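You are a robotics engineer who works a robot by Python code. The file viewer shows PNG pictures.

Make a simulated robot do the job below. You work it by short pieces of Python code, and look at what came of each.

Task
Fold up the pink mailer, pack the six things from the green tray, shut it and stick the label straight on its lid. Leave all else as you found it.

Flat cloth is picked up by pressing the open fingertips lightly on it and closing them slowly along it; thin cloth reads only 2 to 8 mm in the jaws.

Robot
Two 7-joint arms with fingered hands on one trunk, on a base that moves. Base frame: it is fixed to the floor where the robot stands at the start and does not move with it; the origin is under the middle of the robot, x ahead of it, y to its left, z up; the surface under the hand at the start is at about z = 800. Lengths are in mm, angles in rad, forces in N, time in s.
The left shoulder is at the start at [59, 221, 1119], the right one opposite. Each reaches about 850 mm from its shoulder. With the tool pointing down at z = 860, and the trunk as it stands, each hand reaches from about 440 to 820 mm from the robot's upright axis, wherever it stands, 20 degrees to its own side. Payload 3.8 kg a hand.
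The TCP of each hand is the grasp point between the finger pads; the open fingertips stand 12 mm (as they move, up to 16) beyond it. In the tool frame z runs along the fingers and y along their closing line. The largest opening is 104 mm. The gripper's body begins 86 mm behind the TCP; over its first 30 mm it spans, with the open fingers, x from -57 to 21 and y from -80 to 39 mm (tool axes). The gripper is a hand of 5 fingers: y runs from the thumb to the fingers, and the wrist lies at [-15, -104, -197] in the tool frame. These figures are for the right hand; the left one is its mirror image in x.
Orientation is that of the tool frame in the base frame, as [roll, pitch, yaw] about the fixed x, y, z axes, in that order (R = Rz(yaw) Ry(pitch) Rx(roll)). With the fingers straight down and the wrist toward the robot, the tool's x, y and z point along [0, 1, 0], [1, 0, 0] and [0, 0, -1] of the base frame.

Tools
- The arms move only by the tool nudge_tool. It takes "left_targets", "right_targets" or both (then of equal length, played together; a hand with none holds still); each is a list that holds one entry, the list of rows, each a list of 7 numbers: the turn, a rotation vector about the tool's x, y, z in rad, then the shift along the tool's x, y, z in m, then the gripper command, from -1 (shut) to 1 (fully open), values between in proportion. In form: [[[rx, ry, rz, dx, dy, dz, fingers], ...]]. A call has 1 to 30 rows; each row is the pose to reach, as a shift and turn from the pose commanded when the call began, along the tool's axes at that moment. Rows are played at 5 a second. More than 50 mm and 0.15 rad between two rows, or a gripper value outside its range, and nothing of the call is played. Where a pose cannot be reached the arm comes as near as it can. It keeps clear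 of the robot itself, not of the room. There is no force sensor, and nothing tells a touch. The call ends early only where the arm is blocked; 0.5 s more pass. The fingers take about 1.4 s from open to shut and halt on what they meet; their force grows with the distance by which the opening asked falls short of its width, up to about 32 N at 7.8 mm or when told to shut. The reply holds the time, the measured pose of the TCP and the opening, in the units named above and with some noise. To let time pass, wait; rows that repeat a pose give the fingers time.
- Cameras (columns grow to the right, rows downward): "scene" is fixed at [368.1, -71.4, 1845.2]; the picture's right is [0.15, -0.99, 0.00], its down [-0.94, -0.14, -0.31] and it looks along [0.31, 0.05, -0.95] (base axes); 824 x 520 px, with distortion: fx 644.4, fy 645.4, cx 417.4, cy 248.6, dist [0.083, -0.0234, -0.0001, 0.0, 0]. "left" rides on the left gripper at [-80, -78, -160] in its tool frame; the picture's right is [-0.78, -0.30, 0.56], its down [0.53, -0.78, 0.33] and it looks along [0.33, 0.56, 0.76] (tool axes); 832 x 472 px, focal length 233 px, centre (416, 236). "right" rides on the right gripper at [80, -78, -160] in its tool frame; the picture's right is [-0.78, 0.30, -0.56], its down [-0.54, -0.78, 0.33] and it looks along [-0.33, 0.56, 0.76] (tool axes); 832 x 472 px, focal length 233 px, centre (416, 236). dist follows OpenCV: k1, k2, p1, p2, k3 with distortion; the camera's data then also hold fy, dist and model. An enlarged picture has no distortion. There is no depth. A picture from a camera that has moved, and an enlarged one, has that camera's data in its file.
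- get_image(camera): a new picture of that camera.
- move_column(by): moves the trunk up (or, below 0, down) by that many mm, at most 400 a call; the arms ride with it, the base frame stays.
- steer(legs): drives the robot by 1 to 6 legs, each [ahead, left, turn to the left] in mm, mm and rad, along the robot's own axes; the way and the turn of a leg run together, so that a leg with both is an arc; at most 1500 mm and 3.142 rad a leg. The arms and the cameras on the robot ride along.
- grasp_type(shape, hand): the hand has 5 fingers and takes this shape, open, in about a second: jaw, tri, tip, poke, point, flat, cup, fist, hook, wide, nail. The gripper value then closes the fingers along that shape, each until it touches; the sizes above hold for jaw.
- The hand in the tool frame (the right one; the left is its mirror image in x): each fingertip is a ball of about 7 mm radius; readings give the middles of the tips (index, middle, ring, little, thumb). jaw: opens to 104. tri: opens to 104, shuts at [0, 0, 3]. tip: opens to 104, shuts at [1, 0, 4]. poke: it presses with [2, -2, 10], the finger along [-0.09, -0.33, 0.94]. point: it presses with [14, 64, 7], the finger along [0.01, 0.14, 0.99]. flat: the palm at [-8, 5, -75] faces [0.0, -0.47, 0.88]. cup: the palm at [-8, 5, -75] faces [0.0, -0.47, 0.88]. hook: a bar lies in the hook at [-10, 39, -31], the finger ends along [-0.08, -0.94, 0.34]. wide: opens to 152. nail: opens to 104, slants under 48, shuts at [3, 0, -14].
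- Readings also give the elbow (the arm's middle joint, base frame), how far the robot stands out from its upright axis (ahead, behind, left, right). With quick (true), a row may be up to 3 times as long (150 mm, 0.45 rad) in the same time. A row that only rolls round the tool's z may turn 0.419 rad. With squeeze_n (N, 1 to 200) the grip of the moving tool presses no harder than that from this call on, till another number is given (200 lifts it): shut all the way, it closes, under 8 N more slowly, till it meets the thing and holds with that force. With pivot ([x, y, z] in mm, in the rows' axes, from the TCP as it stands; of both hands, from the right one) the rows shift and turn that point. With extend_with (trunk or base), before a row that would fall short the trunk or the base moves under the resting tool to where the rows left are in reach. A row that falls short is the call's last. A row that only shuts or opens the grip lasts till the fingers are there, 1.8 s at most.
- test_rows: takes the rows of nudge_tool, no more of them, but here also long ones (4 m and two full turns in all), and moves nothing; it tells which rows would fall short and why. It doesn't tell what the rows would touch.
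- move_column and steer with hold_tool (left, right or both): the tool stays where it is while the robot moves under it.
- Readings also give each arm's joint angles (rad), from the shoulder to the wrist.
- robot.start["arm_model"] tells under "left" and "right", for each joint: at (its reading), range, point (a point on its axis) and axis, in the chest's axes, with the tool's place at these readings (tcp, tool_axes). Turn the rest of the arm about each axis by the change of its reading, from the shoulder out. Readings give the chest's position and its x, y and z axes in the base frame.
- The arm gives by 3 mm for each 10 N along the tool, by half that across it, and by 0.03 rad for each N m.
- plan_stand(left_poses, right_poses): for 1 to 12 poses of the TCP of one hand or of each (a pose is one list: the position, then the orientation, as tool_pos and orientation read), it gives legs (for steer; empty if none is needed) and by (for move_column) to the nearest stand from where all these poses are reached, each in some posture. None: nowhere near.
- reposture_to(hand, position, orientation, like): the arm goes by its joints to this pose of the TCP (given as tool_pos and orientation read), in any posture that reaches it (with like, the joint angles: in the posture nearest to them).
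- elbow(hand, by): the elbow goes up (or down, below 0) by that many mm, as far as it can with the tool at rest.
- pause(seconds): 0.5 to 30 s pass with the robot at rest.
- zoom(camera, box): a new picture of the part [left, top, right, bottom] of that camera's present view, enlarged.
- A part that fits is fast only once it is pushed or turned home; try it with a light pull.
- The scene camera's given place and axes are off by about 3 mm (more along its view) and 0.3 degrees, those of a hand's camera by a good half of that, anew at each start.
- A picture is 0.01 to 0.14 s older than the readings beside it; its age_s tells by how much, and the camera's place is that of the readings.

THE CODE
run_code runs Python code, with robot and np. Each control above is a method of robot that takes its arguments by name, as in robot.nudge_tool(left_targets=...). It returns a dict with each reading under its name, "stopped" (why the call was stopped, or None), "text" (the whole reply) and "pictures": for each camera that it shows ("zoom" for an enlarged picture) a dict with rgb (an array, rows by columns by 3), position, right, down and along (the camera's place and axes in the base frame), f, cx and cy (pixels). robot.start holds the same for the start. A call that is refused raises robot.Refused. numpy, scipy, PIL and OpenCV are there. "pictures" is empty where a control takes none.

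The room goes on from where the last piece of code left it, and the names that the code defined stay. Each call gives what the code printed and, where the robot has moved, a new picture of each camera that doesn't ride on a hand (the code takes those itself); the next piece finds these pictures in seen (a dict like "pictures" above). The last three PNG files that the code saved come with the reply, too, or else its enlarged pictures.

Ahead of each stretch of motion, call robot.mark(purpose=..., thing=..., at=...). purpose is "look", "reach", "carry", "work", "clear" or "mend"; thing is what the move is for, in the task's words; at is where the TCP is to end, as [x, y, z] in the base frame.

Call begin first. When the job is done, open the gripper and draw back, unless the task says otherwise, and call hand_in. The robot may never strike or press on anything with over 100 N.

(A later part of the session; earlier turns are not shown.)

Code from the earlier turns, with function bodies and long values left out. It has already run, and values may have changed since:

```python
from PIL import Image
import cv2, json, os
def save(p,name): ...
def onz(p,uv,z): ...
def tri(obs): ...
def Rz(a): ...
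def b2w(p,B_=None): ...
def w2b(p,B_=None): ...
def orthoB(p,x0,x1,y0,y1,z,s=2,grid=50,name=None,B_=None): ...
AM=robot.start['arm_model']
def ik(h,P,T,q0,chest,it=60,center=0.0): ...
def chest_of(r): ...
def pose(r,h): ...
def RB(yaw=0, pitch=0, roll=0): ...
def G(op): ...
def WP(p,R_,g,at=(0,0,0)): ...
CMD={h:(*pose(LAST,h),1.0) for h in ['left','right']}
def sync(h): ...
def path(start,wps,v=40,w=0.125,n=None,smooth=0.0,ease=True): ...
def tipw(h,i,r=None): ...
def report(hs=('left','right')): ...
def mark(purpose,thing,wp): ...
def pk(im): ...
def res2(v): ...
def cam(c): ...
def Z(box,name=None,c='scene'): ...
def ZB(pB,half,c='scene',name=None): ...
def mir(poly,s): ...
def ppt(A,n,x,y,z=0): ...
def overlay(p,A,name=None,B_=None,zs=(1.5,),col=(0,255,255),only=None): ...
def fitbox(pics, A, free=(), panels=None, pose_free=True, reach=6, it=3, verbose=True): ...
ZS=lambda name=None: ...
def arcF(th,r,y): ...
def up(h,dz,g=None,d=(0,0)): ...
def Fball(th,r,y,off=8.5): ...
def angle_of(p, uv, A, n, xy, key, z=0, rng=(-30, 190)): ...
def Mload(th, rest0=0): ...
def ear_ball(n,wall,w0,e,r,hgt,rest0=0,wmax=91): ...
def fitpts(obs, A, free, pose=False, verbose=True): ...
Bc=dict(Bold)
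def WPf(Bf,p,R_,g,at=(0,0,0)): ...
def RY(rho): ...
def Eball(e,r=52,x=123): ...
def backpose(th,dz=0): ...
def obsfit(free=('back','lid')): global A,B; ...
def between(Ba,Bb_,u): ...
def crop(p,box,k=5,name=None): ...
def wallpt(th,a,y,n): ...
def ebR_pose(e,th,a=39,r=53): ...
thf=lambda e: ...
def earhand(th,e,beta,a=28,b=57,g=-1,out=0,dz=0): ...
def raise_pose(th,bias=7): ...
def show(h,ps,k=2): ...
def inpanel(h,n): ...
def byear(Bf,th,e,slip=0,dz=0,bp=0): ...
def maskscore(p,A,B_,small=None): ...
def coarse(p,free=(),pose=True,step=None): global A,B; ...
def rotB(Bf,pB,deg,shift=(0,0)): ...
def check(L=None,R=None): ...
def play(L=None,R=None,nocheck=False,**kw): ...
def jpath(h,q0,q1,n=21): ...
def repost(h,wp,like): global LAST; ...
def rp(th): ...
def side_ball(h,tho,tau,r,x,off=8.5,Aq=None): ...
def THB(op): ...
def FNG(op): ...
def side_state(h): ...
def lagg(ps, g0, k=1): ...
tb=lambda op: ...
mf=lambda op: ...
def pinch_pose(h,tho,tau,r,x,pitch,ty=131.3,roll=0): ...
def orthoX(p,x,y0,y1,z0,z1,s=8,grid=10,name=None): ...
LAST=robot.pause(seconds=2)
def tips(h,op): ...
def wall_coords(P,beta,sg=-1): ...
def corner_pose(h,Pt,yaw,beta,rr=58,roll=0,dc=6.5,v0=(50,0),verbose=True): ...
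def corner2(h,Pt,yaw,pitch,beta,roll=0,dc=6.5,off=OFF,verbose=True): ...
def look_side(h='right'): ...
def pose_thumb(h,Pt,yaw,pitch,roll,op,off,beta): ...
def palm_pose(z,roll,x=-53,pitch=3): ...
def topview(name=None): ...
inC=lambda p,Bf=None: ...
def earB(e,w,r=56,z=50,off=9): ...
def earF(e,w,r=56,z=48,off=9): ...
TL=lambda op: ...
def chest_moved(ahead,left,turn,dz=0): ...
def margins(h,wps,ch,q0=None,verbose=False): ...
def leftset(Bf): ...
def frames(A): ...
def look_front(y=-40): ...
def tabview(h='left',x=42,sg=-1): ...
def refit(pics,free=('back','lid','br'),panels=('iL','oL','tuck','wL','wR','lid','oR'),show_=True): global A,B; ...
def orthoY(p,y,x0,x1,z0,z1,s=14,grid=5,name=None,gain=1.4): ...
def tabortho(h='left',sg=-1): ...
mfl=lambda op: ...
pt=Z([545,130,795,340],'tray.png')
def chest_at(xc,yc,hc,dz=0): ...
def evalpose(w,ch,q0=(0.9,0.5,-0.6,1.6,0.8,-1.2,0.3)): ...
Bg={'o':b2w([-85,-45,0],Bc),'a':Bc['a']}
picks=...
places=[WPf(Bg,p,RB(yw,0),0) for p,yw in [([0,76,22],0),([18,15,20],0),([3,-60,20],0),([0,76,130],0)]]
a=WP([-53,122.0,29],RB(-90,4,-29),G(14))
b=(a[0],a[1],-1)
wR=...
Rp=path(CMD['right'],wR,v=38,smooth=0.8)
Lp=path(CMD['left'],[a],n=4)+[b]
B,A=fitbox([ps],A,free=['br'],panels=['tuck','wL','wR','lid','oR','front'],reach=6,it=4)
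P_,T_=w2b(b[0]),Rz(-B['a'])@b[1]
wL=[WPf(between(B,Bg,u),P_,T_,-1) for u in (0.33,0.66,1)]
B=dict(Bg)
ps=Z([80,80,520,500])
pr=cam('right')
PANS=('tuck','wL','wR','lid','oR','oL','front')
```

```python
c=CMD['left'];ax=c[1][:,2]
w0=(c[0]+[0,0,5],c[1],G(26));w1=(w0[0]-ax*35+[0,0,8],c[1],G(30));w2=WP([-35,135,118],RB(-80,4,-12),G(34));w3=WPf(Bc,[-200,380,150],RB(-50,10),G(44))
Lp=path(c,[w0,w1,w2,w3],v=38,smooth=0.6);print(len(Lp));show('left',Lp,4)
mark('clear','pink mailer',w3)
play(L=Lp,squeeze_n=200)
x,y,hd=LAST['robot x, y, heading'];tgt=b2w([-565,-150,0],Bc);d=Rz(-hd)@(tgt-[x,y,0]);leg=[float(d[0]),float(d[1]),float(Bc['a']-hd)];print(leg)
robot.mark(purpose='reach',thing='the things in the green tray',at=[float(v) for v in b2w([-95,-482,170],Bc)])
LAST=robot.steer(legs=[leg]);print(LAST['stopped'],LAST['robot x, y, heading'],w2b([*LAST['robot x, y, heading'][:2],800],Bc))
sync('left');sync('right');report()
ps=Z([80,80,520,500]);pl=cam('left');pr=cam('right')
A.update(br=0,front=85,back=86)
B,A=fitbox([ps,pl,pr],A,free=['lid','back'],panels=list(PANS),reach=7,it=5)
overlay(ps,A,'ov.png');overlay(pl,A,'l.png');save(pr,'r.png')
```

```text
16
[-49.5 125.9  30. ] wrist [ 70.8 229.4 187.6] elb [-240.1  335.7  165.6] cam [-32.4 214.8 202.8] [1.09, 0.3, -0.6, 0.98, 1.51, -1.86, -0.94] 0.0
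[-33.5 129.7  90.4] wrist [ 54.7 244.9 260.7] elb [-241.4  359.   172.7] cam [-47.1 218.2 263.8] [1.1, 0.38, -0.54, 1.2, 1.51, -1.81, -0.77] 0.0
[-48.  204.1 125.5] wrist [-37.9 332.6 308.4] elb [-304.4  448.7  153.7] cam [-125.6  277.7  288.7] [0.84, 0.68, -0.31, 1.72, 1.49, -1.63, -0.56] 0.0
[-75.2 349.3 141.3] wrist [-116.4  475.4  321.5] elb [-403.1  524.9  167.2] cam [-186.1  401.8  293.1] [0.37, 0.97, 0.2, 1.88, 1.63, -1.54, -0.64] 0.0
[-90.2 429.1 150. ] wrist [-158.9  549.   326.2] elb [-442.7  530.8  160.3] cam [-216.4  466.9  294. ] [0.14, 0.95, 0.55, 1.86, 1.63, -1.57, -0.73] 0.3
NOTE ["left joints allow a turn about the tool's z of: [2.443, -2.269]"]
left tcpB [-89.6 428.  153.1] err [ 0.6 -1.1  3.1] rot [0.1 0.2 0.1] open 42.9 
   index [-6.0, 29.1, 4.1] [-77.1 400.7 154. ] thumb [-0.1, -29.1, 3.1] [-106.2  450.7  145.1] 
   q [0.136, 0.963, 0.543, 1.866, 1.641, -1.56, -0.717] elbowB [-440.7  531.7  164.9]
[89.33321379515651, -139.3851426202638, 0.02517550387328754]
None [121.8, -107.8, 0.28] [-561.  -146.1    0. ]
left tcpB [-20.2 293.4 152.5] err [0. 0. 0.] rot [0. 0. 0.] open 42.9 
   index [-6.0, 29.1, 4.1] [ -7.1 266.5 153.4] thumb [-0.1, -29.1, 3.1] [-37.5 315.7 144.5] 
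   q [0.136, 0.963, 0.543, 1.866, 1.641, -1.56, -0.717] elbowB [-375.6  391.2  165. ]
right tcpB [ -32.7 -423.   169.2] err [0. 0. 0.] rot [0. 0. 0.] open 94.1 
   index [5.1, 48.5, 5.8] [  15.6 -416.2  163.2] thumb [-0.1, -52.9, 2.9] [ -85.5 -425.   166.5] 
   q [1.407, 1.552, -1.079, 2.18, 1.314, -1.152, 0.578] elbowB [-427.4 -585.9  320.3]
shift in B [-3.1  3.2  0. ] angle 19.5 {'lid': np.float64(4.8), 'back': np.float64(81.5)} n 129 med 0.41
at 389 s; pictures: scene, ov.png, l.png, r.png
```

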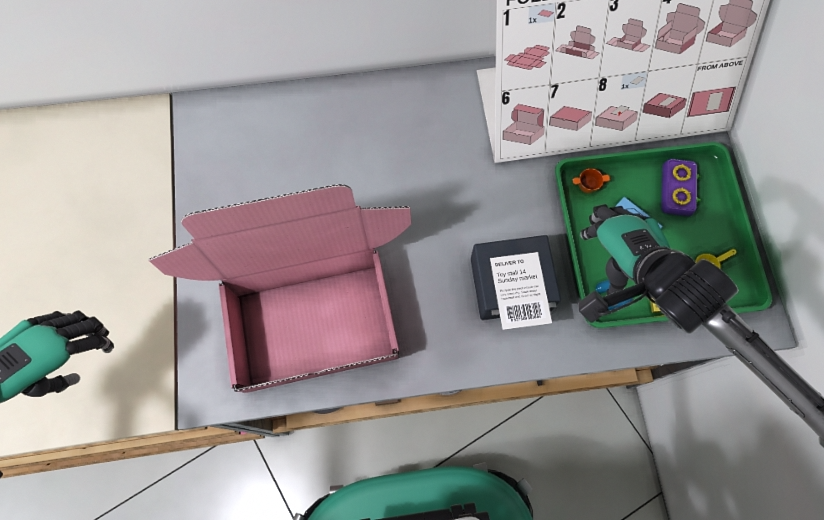

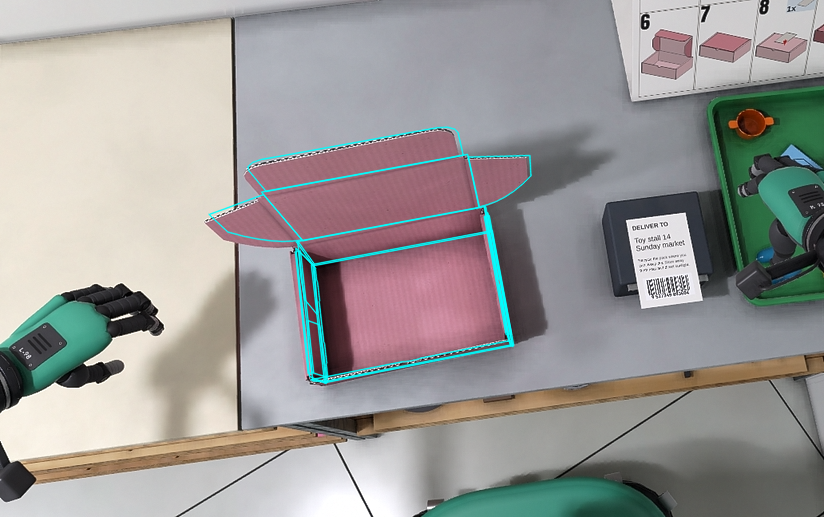

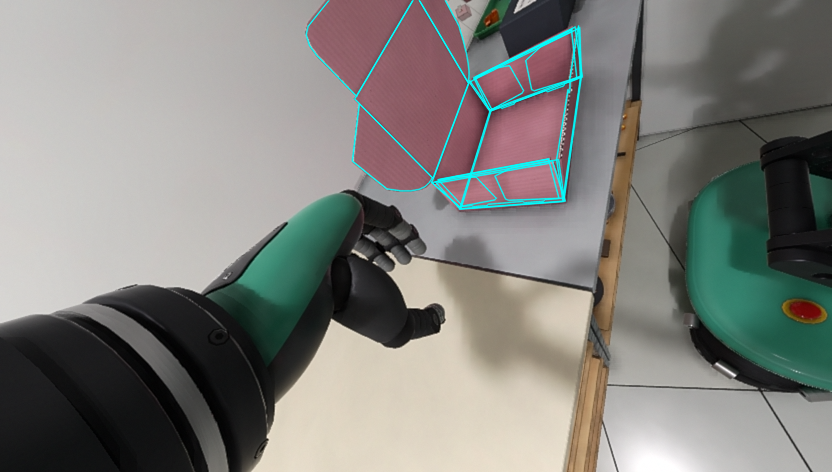

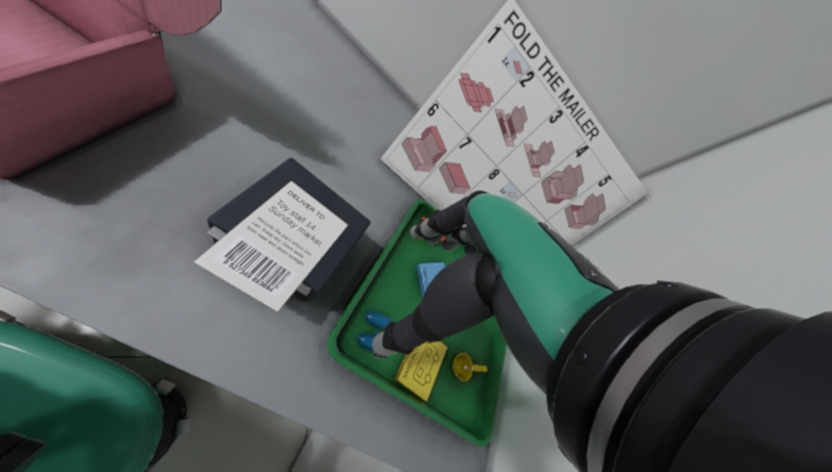

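```python
A.update(back=86,lid=-2,br=0);B=rotB(B,[0,0],0.6,(1,0))
coarse(ps,free=())
B,A=fitbox([ps,pl,pr],A,free=['lid'],panels=list(PANS),reach=5,it=4)
print('centre',inC([0,0,0]),np.degrees(B['a']-Bc['a']))
a=overlay(ps,A)
p=ZB([0,116,4],50);o=orthoY(p,116,-80,80,-10,30,s=5,gain=2.2)
im=np.zeros((720,824,3),np.uint8);im[:517]=a;im[520:720,:800]=o;Image.fromarray(im).save('ov.png')
def ZC(pC,half,c='right'): return ZB(w2b(b2w(pC,Bc)),half,c)
q1=ZC([-85,-600,15],95);save(q1,'r.png');print(w2b(q1['position'],Bc))
q2=ZC([60,-580,15],95);save(q2,'r2.png')
```

```text
coarse 25655.0 shift [-5.1  3.4  0. ] 20.41 {}
shift in B [1.6 0.5 0. ] angle 20.52 {'lid': np.float64(-0.8)} n 241 med 0.41
centre [-85.7 -35.1   0. ] 4.409662844484444
[-171.4 -396.4  331.5]
at 389 s; pictures: ov.png, r.png, r2.png
```

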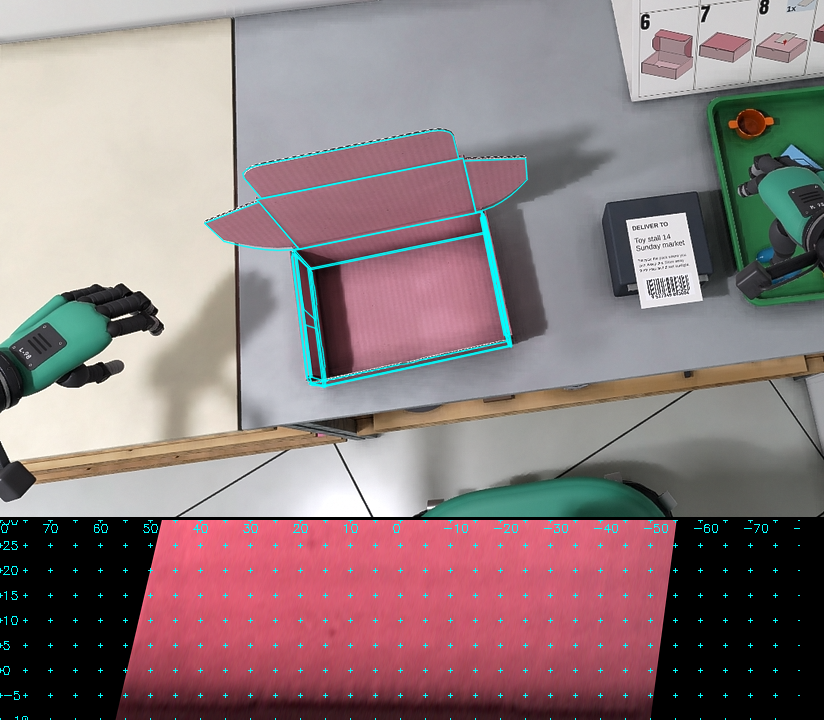

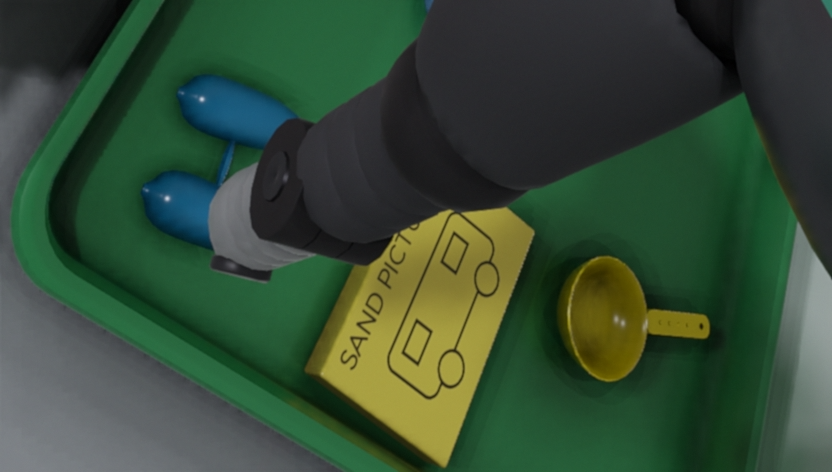

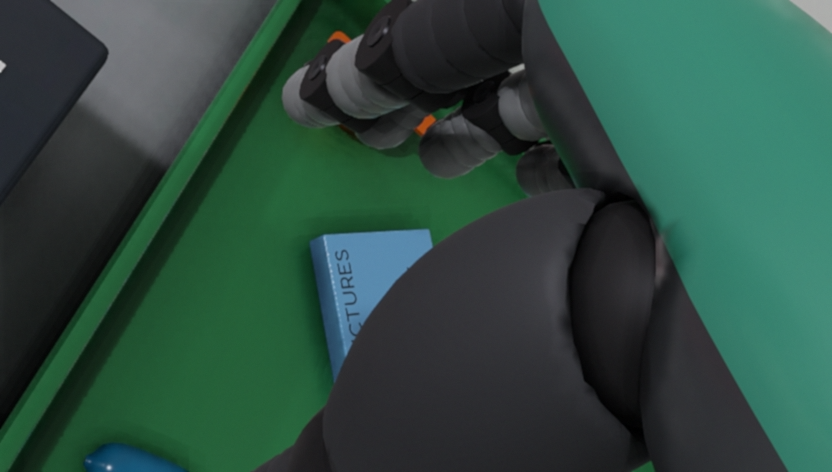

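```python
zs=ZC([72,-680,20],45,'scene');save(zs,'stove.png')
zp=ZC([105,-535,20],30,'scene');save(zp,'pot.png')
im=cv2.resize(pt['rgb'][150:460,225:480],None,fx=2.6,fy=2.6,interpolation=cv2.INTER_CUBIC);Image.fromarray(im).save('boxes.png')
```

```text
at 389 s; pictures: stove.png, pot.png, boxes.png
```

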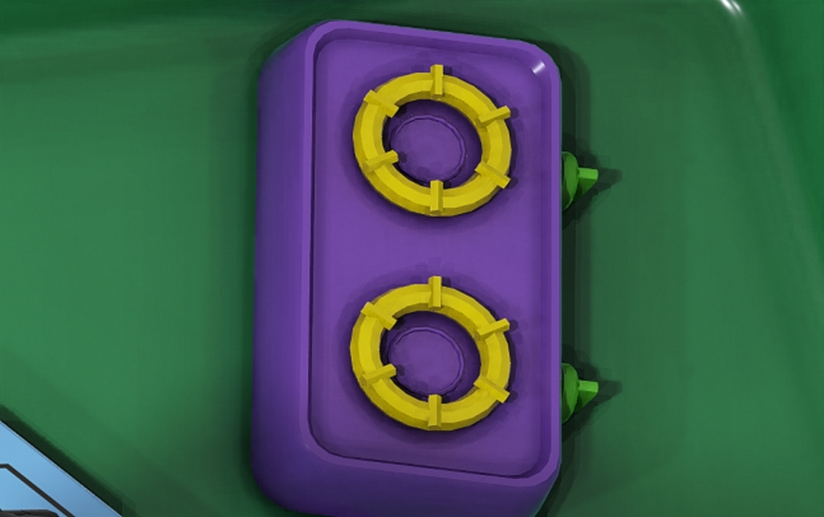

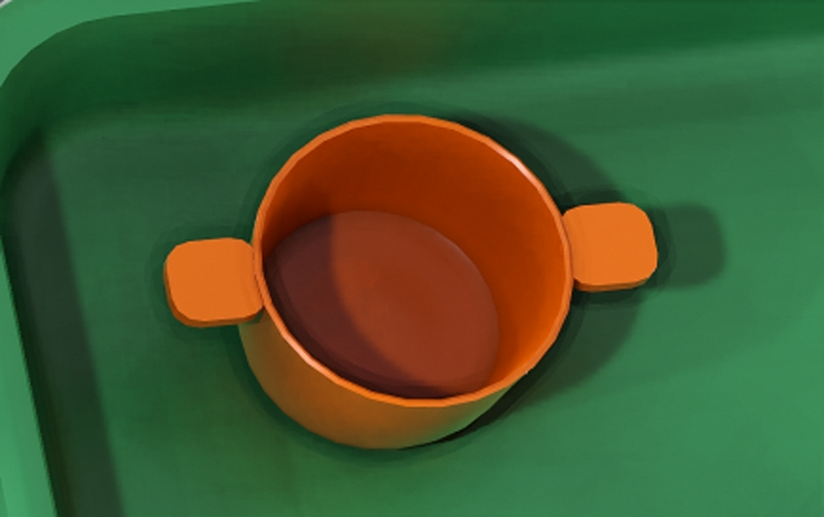

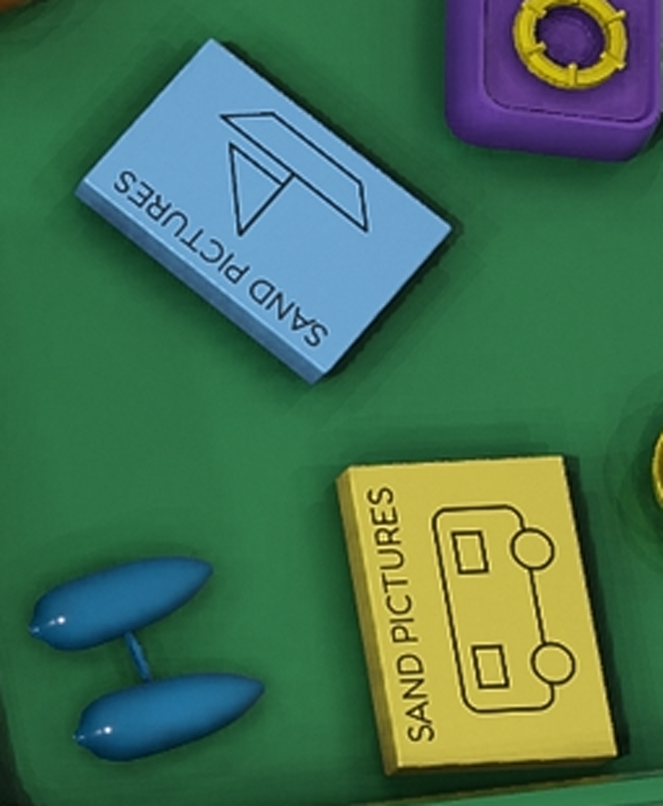

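```python
def onC(p,uv,z): return w2b(onz(p,np.array(uv,float),800+z),Bc)
def height(p,top,bot,z0=3):
    b=onC(p,bot,z0);zs_=np.arange(z0,70,0.1);e=[np.linalg.norm(onC(p,top,z)[:2]-b[:2]) for z in zs_];i=int(np.argmin(e));return round(zs_[i],1),round(e[i],1)
cr=lambda x,y:(225+(x+0.5)/2.6-0.5,150+(y+0.5)/2.6-0.5)
print('blue',height(pt,cr(82,184),cr(75,194)),height(pt,cr(326,374),cr(314,385)))
print('yellow',height(pt,cr(349,466),cr(335,477)),height(pt,cr(398,765),cr(386,774)))
def rect(p,pts,z):
    P=np.array([onC(p,u,z) for u in pts]);e=np.roll(P,-1,0)-P
    print(P.mean(0).round(1),np.linalg.norm(e,axis=1).round(1),np.degrees(np.arctan2(e[:,1],e[:,0])).round(1));return P
rect(pt,[cr(213,40),cr(455,228),cr(326,374),cr(82,184)],15);rect(pt,[cr(349,466),cr(565,456),cr(617,757),cr(398,765)],15)
print('stove',height(zs,(312,40),(259,75)),height(zs,(305,445),(252,478)))
rect(zs,[(308,16),(561,45),(560,497),(302,467)],24)
print('burners',onC(zs,(432,145),29),onC(zs,(430,357),29),'knob',onC(zs,(598,175),14))
print('pot',height(zp,(413,260),(380,311),4))
print([onC(zp,u,24).round(1) for u in [(413,115),(413,406),(253,262),(573,258),(166,282),(657,245)]])
print('floats',[onC(pt,cr(*u),11).round(1) for u in [(30,631),(213,570),(74,738),(265,688),(110,567),(125,640),(150,680),(160,755),(140,657)]])
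print('  tri',w2b(tri([(pt,np.array(cr(30,631))),(q1,np.array([178,95.]))])[0],Bc),w2b(tri([(pt,np.array(cr(74,738))),(q1,np.array([142,191.]))])[0],Bc))
print('yellow tri',w2b(tri([(pt,np.array(cr(617,757))),(q1,np.array([444,464.]))])[0],Bc),w2b(tri([(pt,np.array(cr(565,456))),(q1,np.array([534,231.]))])[0],Bc))
print('pan hole tri',w2b(tri([(pt,np.array([566,298.5])),(q1,np.array([701,326.]))])[0],Bc),'centre',w2b(tri([(pt,np.array([507,332.])),(q1,np.array([606,318.]))])[0],Bc))
print('pan',[onC(pt,u,20).round(1) for u in [(507,303),(507,361),(477,332),(538,332),(574,297)]])
print('rim tri',w2b(tri([(pt,np.array([232,470.])),(q1,np.array([52,250.]))])[0],Bc))
```

```text
blue (np.float64(10.4), np.float64(0.1)) (np.float64(12.6), np.float64(0.1))
yellow (np.float64(13.6), np.float64(0.3)) (np.float64(12.5), np.float64(0.2))
[  18.1 -588.5   15. ] [79.7 56.  79.5 56.8] [-140.3  128.8   40.2  -51. ]
[ -97.6 -616.5   15. ] [56.5 80.  55.8 79.4] [-95.  174.5  84.3  -5.1]
stove (np.float64(23.2), np.float64(3.6)) (np.float64(24.7), np.float64(2.8))
[  71.1 -681.8   24. ] [47.8 93.2 47.5 93.3] [-105.2  164.6   74.9  -15.3]
burners [  90.9 -685.    29. ] [  48.9 -673.4   29. ] knob [  86.5 -722.1   14. ]
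pot (np.float64(20.1), np.float64(0.2))
[array([ 122.9, -538. ,   24. ]), array([  83.5, -529.2,   24. ]), array([ 105.7, -513.5,   24. ]), array([ 100.7, -553.7,   24. ]), array([ 104.4, -502. ,   24. ]), array([ 101. , -564.7,   24. ])]
floats [array([ -86.6, -501.5,   11. ]), array([ -77.1, -552. ,   11. ]), array([-115.7, -506.4,   11. ]), array([-109.5, -557.8,   11. ]), array([ -72.6, -525.8,   11. ]), array([ -92.2, -525.2,   11. ]), array([-103.5, -529.1,   11. ]), array([-123. , -527.2,   11. ]), array([ -97.2, -528. ,   11. ])]
  tri [ -80.8 -510.3  -15.8] [-120.6 -498.6   35.1]
yellow tri [-139.  -642.5   10.8] [ -59.2 -650.    11.2]
pan hole tri [ -54.6 -734.6   18.6] centre [ -71.3 -690.8   14.4]
pan [array([ -52.3, -693.5,   20. ]), array([ -91.9, -682.4,   20. ]), array([ -69.5, -668. ,   20. ]), array([ -75.1, -708.5,   20. ]), array([ -54.3, -739.5,   20. ])]
rim tri [-146.2 -474.8   59.8]
at 389 s; pictures: none, as the robot has not moved
```

```python
WC=lambda p,R_,g,at=(0,0,0):WPf(Bc,p,R_,g,at)
def repC(h='right'):
    P,T=pose(LAST,h);print('tcpC',w2b(P,Bc).round(1),'err',((P-CMD[h][0])@Rz(Bc['a'])).round(1),'open',LAST[h+'_opening'],'tips',[w2b(tipw(h,i),Bc).round(0).tolist() for i in range(5)],'\n  elbowC',w2b(LAST[h+'_elbow'],Bc).round(0),'q',LAST[h+'_joint angles'])
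w=WC([66,-681,66],RB(-15,0),1)
Rp=path(CMD['right'],[WC([30,-640,110],RB(-11,0),1),w],v=40,smooth=0.8);print(len(Rp))
q=LAST['right_joint angles'];ch=chest_of(LAST)
for x_ in Rp: q,e1,e2,pts=ik('right',x_[0],x_[1],q,ch)
print(q.round(2),e1,w2b(pts[3],Bc))
mark('reach','toy stove',w)
play(R=Rp,quiet=True);repC()
q1=ZC([100,-680,20],110);save(q1,'r.png');print(w2b(q1['position'],Bc))
pr=cam('right');save(pr,'r0.png')
```

```text
9
[ 1.3  1.2 -1.2  1.2  1.2 -0.9  0.3] 0.0033509483878700575 [-365.3 -627.5  275.5]
NOTE ["right joints allow a turn about the tool's z of: [1.571, -0.698]"]
tcpC [  63.7 -681.3   66.8] err [-2.3 -0.3  0.8] open 102.8 tips [[118.0, -689.0, 63.0], [118.0, -707.0, 62.0], [114.0, -723.0, 66.0], [105.0, -736.0, 83.0], [5.0, -666.0, 65.0]] 
  elbowC [-368. -628.  275.] q [1.342, 1.175, -1.154, 1.155, 1.255, -0.918, 0.269]
[   5.8 -585.2  227.6]
at 392 s; pictures: scene, r.png, r0.png
```

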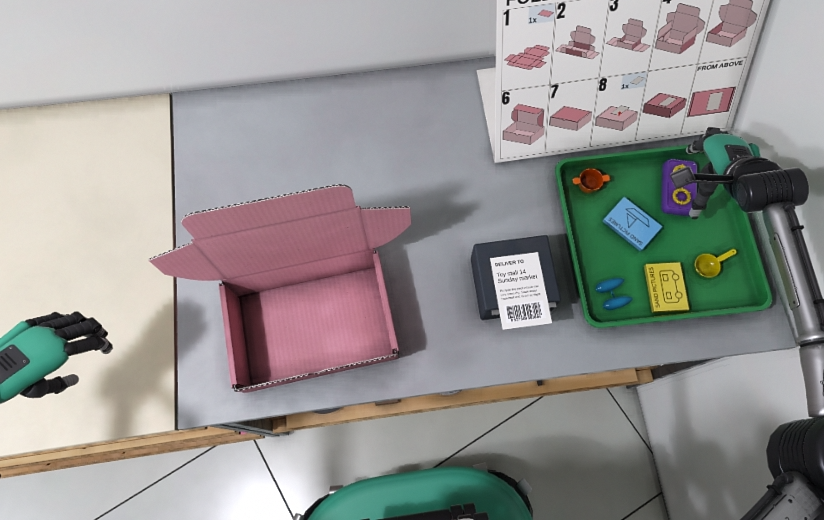

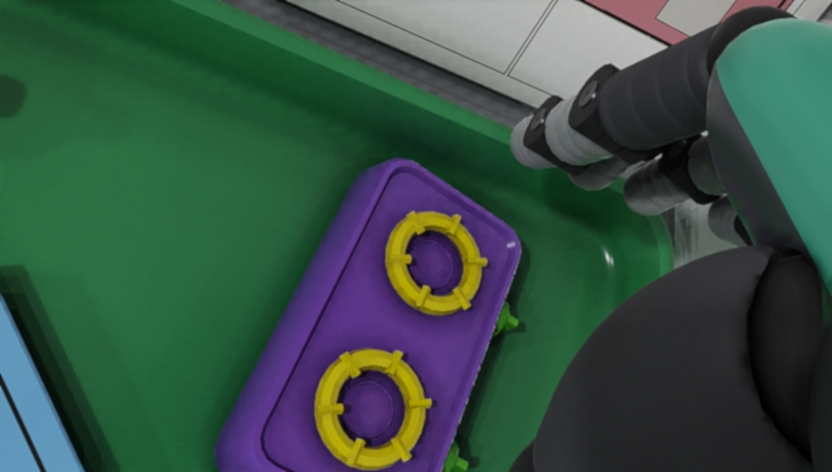

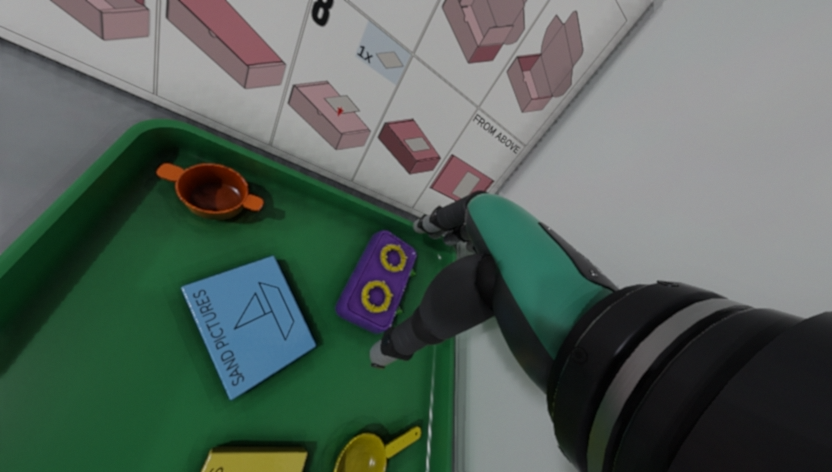

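```python
qa=ZC([60,-570,12],150);qb=ZC([70,-680,15],85);qc=ZC([-50,-690,12],90)
def pair(p1,p2,x0,x1,y0,y1,z,s):
    a=orthoB(p1,x0,x1,y0,y1,z,s=s,grid=20,B_=Bc);b=orthoB(p2,x0,x1,y0,y1,z,s=s,grid=20,B_=Bc);return np.hstack([a,np.clip(b*1.3,0,255).astype(np.uint8)])
Image.fromarray(pair(pt,qb,10,160,-740,-630,24,4.5)).save('a.png')
Image.fromarray(pair(pt,qa,70,165,-580,-470,21,4.5)).save('b.png')
T3=lambda a,b,c,d:(lambda r:(w2b(r[0],Bc).round(1),r[1].round(1)))(tri([(a,np.array(b,float)),(c,np.array(d,float))]))
print('knob',T3(zs,(598,175),q1,(518,323)),'rib far',T3(zs,(437,68),q1,(457,216)),'rib near',T3(zs,(434,426),q1,(345,462)))
save(qa,'qa.png')
```

```text
knob (array([  94.2, -732.9,   -6.6]), array([0.3, 0.3])) rib far (array([ 109.1, -692.2,   22.1]), array([1.2, 1.2])) rib near (array([  35.8, -668.8,   28.6]), array([1.8, 1.8]))
at 392 s; pictures: a.png, b.png, qa.png
```

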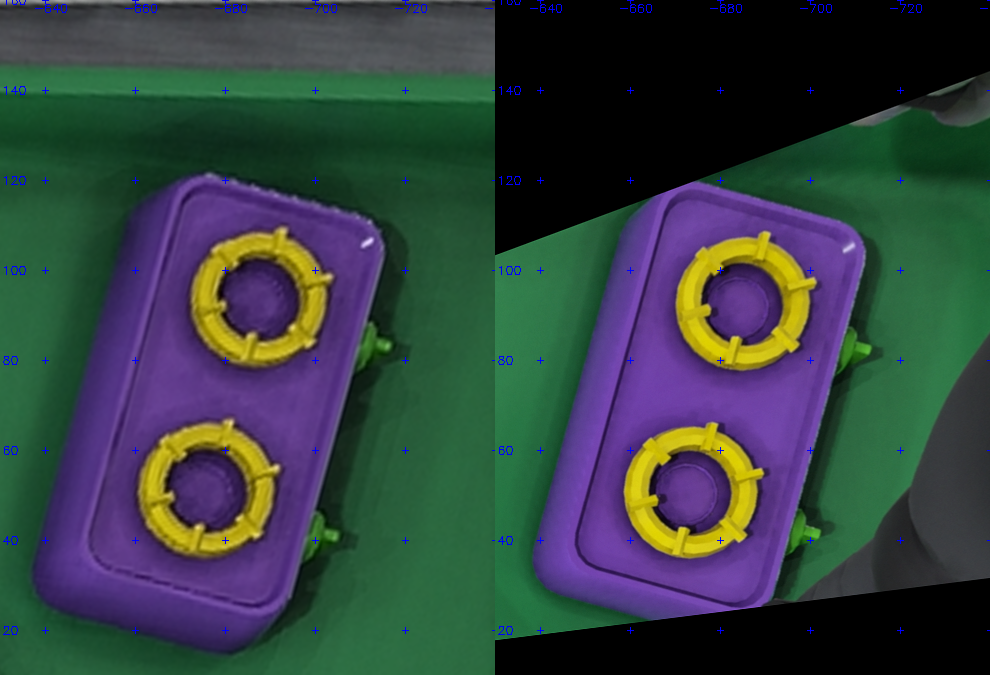

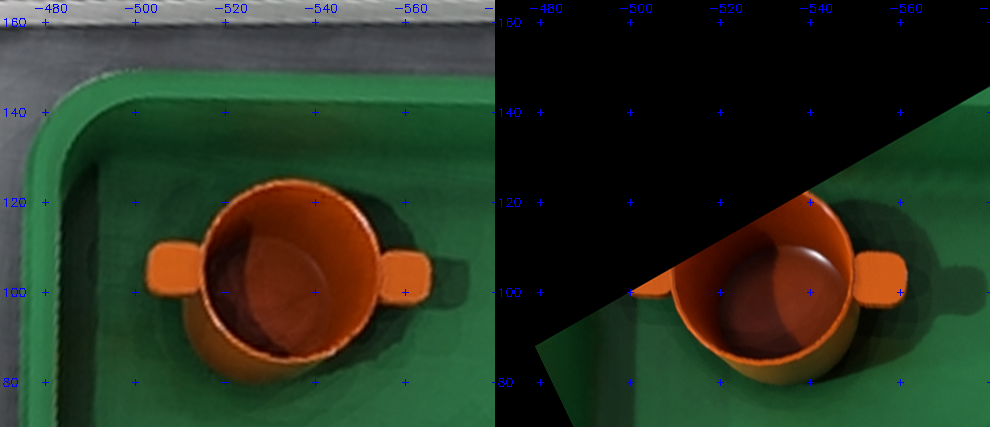

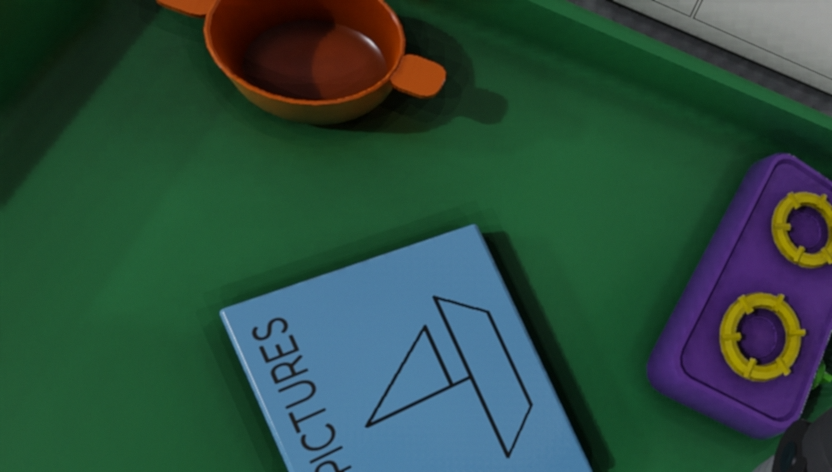

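```python
im=orthoB(q1,100,160,-730,-630,24,s=8,grid=10,B_=Bc);Image.fromarray(np.clip(im*1.5,0,255).astype(np.uint8)).save('a.png')
ax=np.array([np.cos(np.radians(-15)),np.sin(np.radians(-15)),0]);lf=np.array([-ax[1],ax[0],0])
Ps=np.array([72,-679,0.])-3.5*ax+3.5*lf+[2,0,0]
T=RB(-15,0)
w1=WC(Ps+[0,0,42],T,1);w2=WC(Ps+[0,0,17],T,1)
mark('reach','toy stove',w2)
play(R=path(CMD['right'],[w1,w2],v=14),quiet=True);repC()
q2=ZC([90,-685,20],90);save(q2,'r.png')
```

```text
NOTE ["right joints allow a turn about the tool's z of: [1.396, -0.698]"]
tcpC [  70.7 -674.6   18.6] err [-0.8  0.1  1.6] open 102.8 tips [[125.0, -683.0, 14.0], [125.0, -700.0, 14.0], [121.0, -716.0, 18.0], [112.0, -729.0, 35.0], [12.0, -659.0, 17.0]] 
  elbowC [-360. -617.  262.] q [1.267, 1.117, -1.164, 1.094, 1.234, -0.824, 0.284]
at 394 s; pictures: scene, a.png, r.png
```

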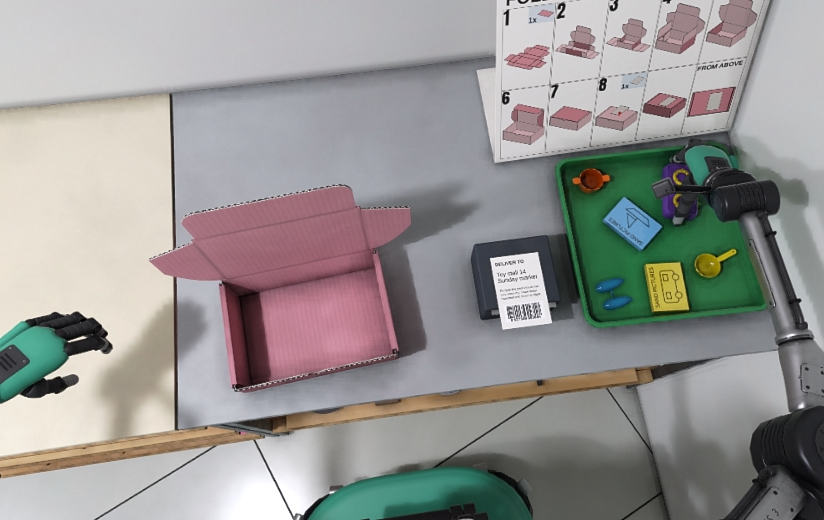

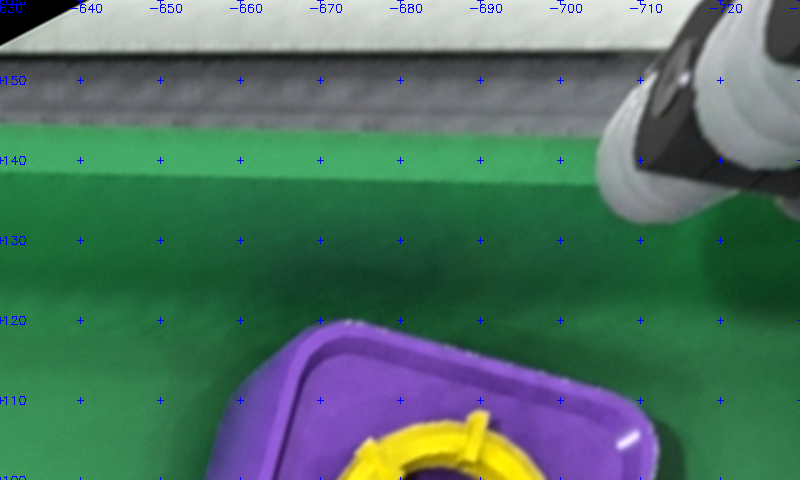

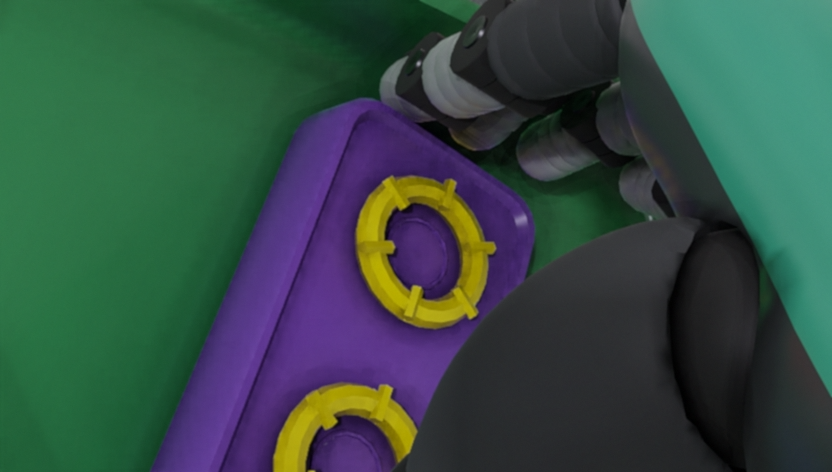

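```python
c=CMD['right']
mark('carry','toy stove',WP([-2,70,17.5],RB(0,0),-1))
play(R=[(c[0],c[1],-1)],quiet=True,squeeze_n=12);repC()
wR=[up('right',45,-1,d=(-6,0)),WC([-60,-440,140],RB(-4,0),-1),WP([-12,-90,140],RB(0,0),-1),WP([-4,62,128],RB(0,0),-1)]
Rp=path(CMD['right'],wR,v=45,smooth=1.0);print(len(Rp));show('right',Rp,6)
play(R=Rp,quiet=True);repC();report(['right'])
q2=ZB([0,66,100],110,'right');save(q2,'r.png')
pl=ZB([0,60,80],150,'left');save(pl,'l.png')
```

```text
NOTE ["right joints allow a turn about the tool's z of: [1.396, -0.698]"]
tcpC [  71.2 -674.6   18.4] err [-0.3  0.1  1.4] open 92.7 tips [[126.0, -683.0, 14.0], [119.0, -699.0, 15.0], [115.0, -715.0, 18.0], [105.0, -727.0, 33.0], [15.0, -660.0, 16.0]] 
  elbowC [-359. -617.  258.] q [1.267, 1.115, -1.164, 1.093, 1.234, -0.822, 0.283]
20
[ 104.7 -646.1   27.3] wrist [   1.2 -625.5  224.5] elb [-319.6 -561.7  263.1] cam [  57.8 -544.7  187.3] [1.28, 1.13, -1.16, 1.13, 1.22, -0.84, 0.31] 0.1
[  17.1 -455.   123.5] wrist [ -88.3 -450.4  320.8] elb [-387.  -588.   302.1] cam [ -44.8 -362.   283.5] [1.33, 1.41, -1.13, 2.02, 1.08, -1.15, 0.79] 0.0
[  -9.6 -204.   140. ] wrist [-114.8 -213.4  337.2] elb [-240.8 -508.9  264.4] cam [ -83.3 -120.   300. ] [1.44, 0.82, -1.21, 2.2, 0.86, -1.6, 1.23] 0.0
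[ -4.7  48.6 129.1] wrist [-109.2   33.7  326.3] elb [-150.9 -287.4  265.5] cam [-82.7 128.6 289.1] [1.54, -0.02, -1.38, 1.63, 0.72, -1.71, 1.42] 0.0
[ -4.  62. 128.] wrist [-108.5   47.   325.2] elb [-151.6 -274.2  266.8] cam [-82. 142. 288.] [1.54, -0.06, -1.38, 1.58, 0.71, -1.7, 1.42] 0.0
NOTE ["right joints allow a turn about the tool's z of: [0.873, -2.618]"]
tcpC [-97.2  26.  128. ] err [-2.7 -0.4  0. ] open 92.8 tips [[-44.0, 36.0, 125.0], [-43.0, 19.0, 124.0], [-42.0, 2.0, 128.0], [-45.0, -12.0, 143.0], [-151.0, 21.0, 125.0]] 
  elbowC [-211. -325.  276.] q [1.592, -0.047, -1.428, 1.595, 0.77, -1.676, 1.457]
right tcpB [ -6.7  61.8 128. ] err [-2.7 -0.2  0. ] rot [ 0.1 -0.1  0.2] open 92.8 
   index [6.0, 53.4, 3.4] [ 46.7  67.9 124.7] thumb [-0.7, -54.2, 2.4] [-60.9  60.9 125.5] 
   q [1.592, -0.047, -1.428, 1.595, 0.77, -1.676, 1.457] elbowB [-147.6 -279.7  275.7]
at 399 s; pictures: scene, r.png, l.png
```

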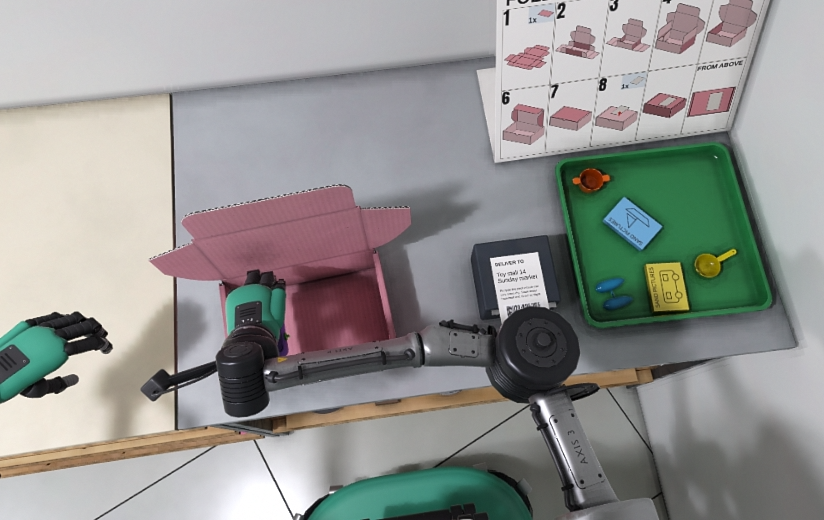

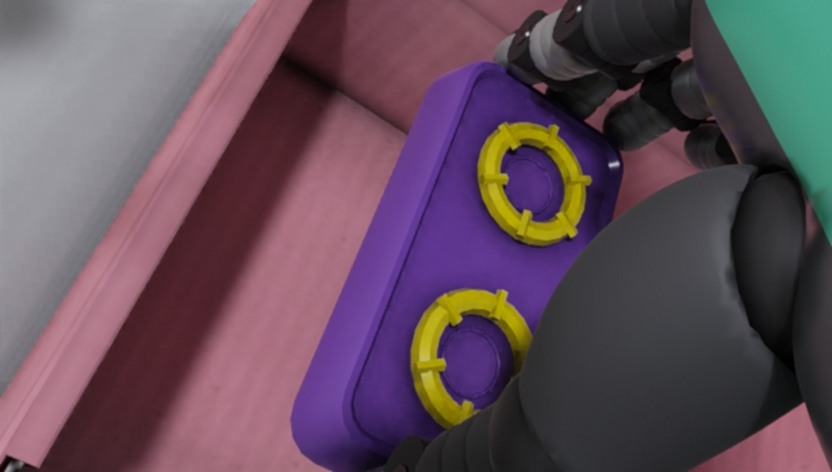

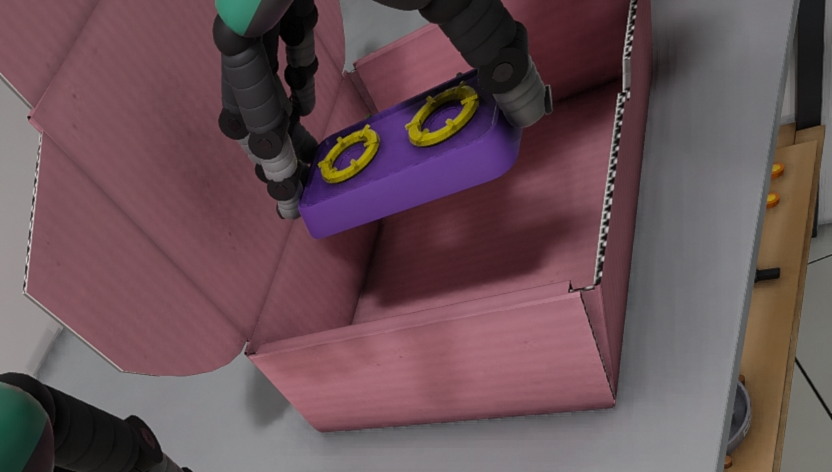

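```python
import inspect
p=Z([80,80,520,500],'a.png')
pl=cam('left');save(pl,'b.png')
pr=cam('right');save(pr,'c.png')
report()
```

```text
left tcpB [-13.8 289.6 152.4] err [-1.   3.1 -0.1] rot [ 0.1 -0.2  0. ] open 42.9 
   index [-6.0, 29.1, 4.1] [ -0.9 262.6 153.3] thumb [-0.1, -29.1, 3.1] [-30.9 312.  144.4] 
   q [0.136, 0.963, 0.543, 1.866, 1.641, -1.56, -0.717] elbowB [-370.9  387.6  164.6]
right tcpB [ -6.7  61.8 128. ] err [-2.7 -0.2  0. ] rot [ 0.1 -0.1  0.2] open 92.8 
   index [6.0, 53.4, 3.4] [ 46.7  67.9 124.7] thumb [-0.7, -54.2, 2.4] [-60.9  60.9 125.5] 
   q [1.592, -0.047, -1.428, 1.595, 0.77, -1.676, 1.457] elbowB [-147.6 -279.7  275.7]
at 399 s; pictures: a.png, b.png, c.png
```

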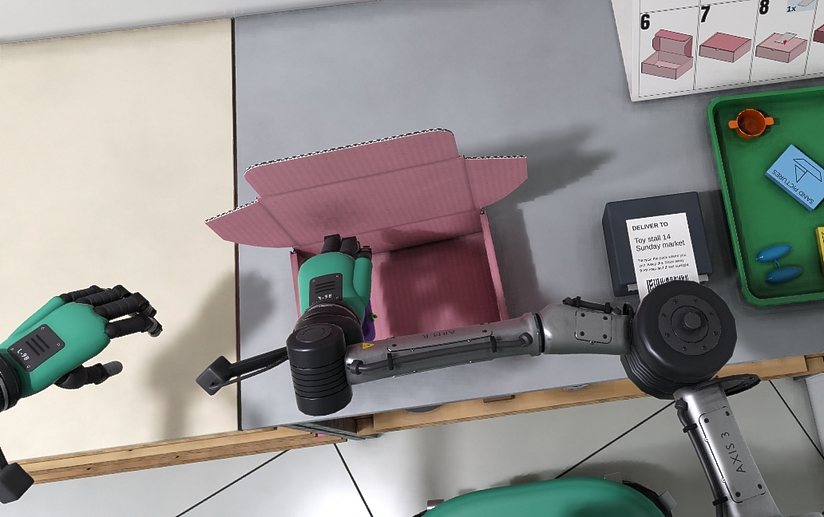

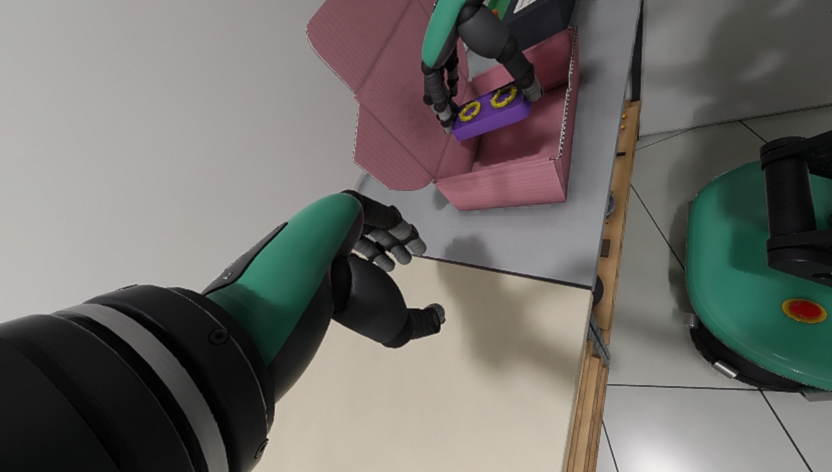

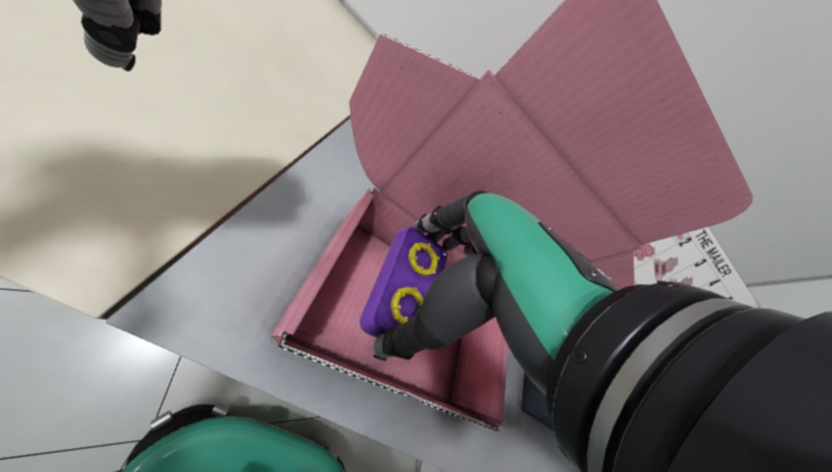

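```python
w1=WP([-0.5,68,85],RB(0),-1);w2=WP([0,70,18],RB(0),-1)
mark('carry','stove',w2)
play(R=path(CMD['right'],[w1,w2],v=22,smooth=0.5))
report(['right'])
pr=cam('right');save(pr,'c.png')
pl=ZB([0,70,30],110,'left','b.png')
p=Z([80,80,520,500],'a.png')
```

```text
NOTE ["right joints allow a turn about the tool's z of: [0.698, -2.443]"]
right tcpB [-0.2 70.8 18.6] err [-0.2  0.8  0.6] rot [ 0.2 -0.3  0.2] open 90.9 
   index [4.9, 53.1, 3.9] [52.9 75.8 15. ] thumb [0.7, -55.4, 2.4] [-55.6  71.3  15.9] 
   q [1.473, -0.072, -1.623, 1.487, 0.654, -1.482, 1.545] elbowB [-156.4 -268.   239.9]
right tcpB [-0.2 70.8 18.6] err [-0.2  0.8  0.6] rot [ 0.2 -0.3  0.2] open 90.9 
   index [4.9, 53.1, 3.9] [52.9 75.8 15. ] thumb [0.7, -55.4, 2.4] [-55.6  71.3  15.9] 
   q [1.473, -0.072, -1.623, 1.487, 0.654, -1.482, 1.545] elbowB [-156.4 -268.   239.9]
at 401 s; pictures: scene, c.png, b.png, a.png
```

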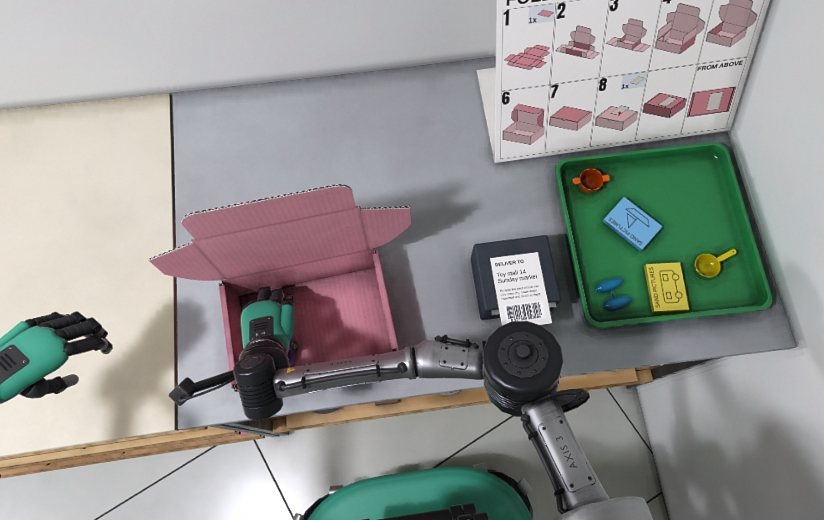

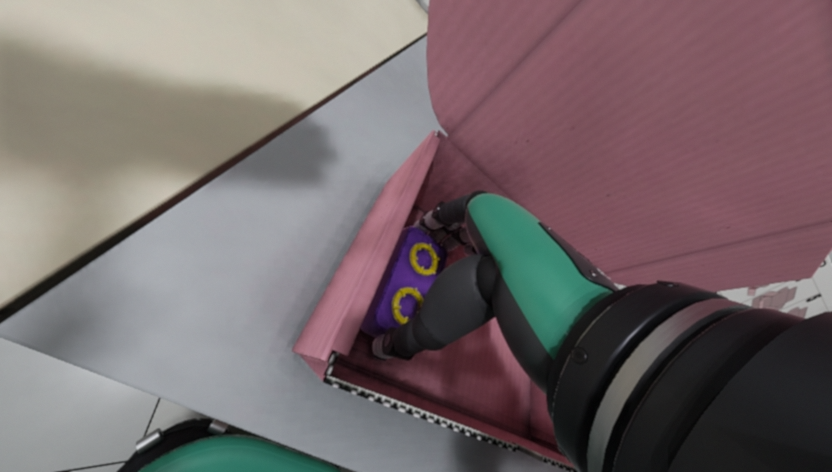

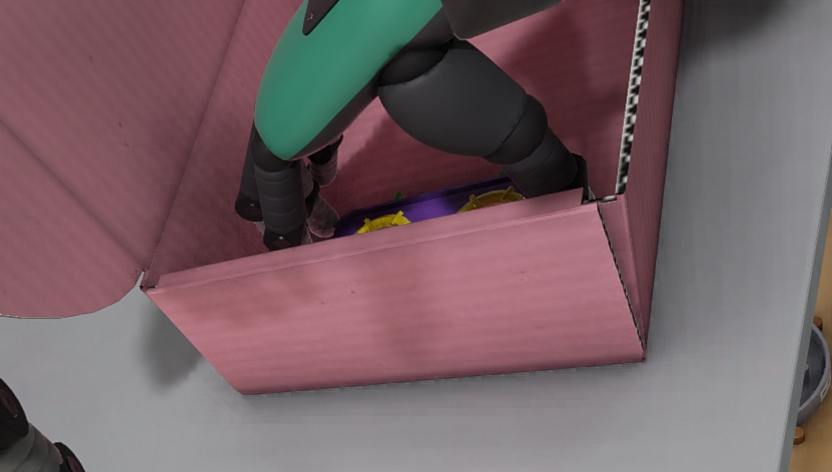

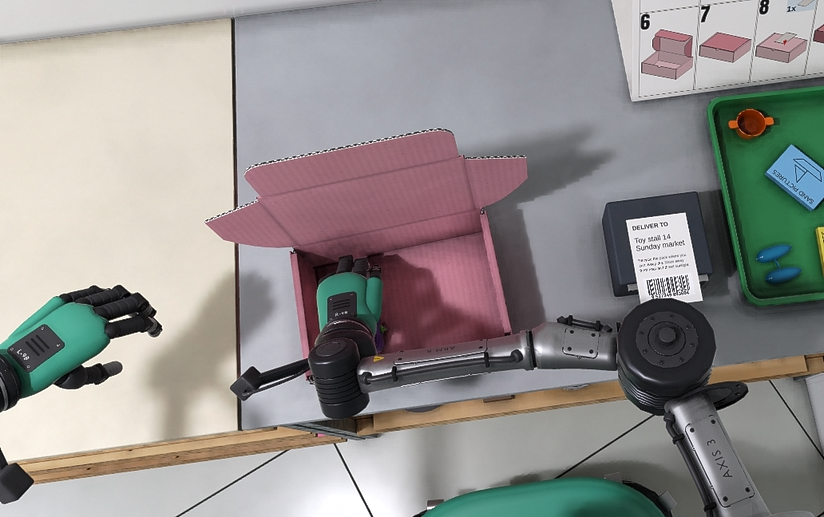

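```python
mark('clear','stove',up('right',110))
c=CMD['right']
play(R=[(c[0]+np.array([0,0,-0.3]),c[1],1.0)],quiet=True)
w=[WP([0,70,60],RB(0),1),WP([-3,62,115],RB(0),1),WP([-10,10,140],RB(0),0.9),WP([-12,-90,140],RB(0),0.7),WC([-70,-440,135],RB(6),G(66)),WC([-98,-522,75],RB(9),G(66))]
mark('reach','floats',w[-1])
ps=path(CMD['right'],w,v=42,smooth=0.6)
print(len(ps))
play(R=ps,quiet=True)
repC()
pr=cam('right');save(pr,'c.png')
pz=ZC([-97,-528,10],90);save(pz,'b.png')
p=Z([80,80,520,500],'a.png')
```

```text
NOTE ["right joints allow a turn about the tool's z of: [0.698, -2.443]"]
18
NOTE ["right joints allow a turn about the tool's z of: [2.443, -3.316]"]
tcpC [-100.4 -522.6   75.8] err [-2.4 -0.6  0.8] open 66.2 tips [[-62.0, -510.0, 72.0], [-60.0, -527.0, 72.0], [-56.0, -543.0, 75.0], [-52.0, -559.0, 87.0], [-141.0, -529.0, 72.0]] 
  elbowC [-508. -658.  332.] q [1.33, 1.71, -1.332, 2.126, 1.288, -0.778, 0.389]
at 406 s; pictures: scene, c.png, b.png, a.png
```

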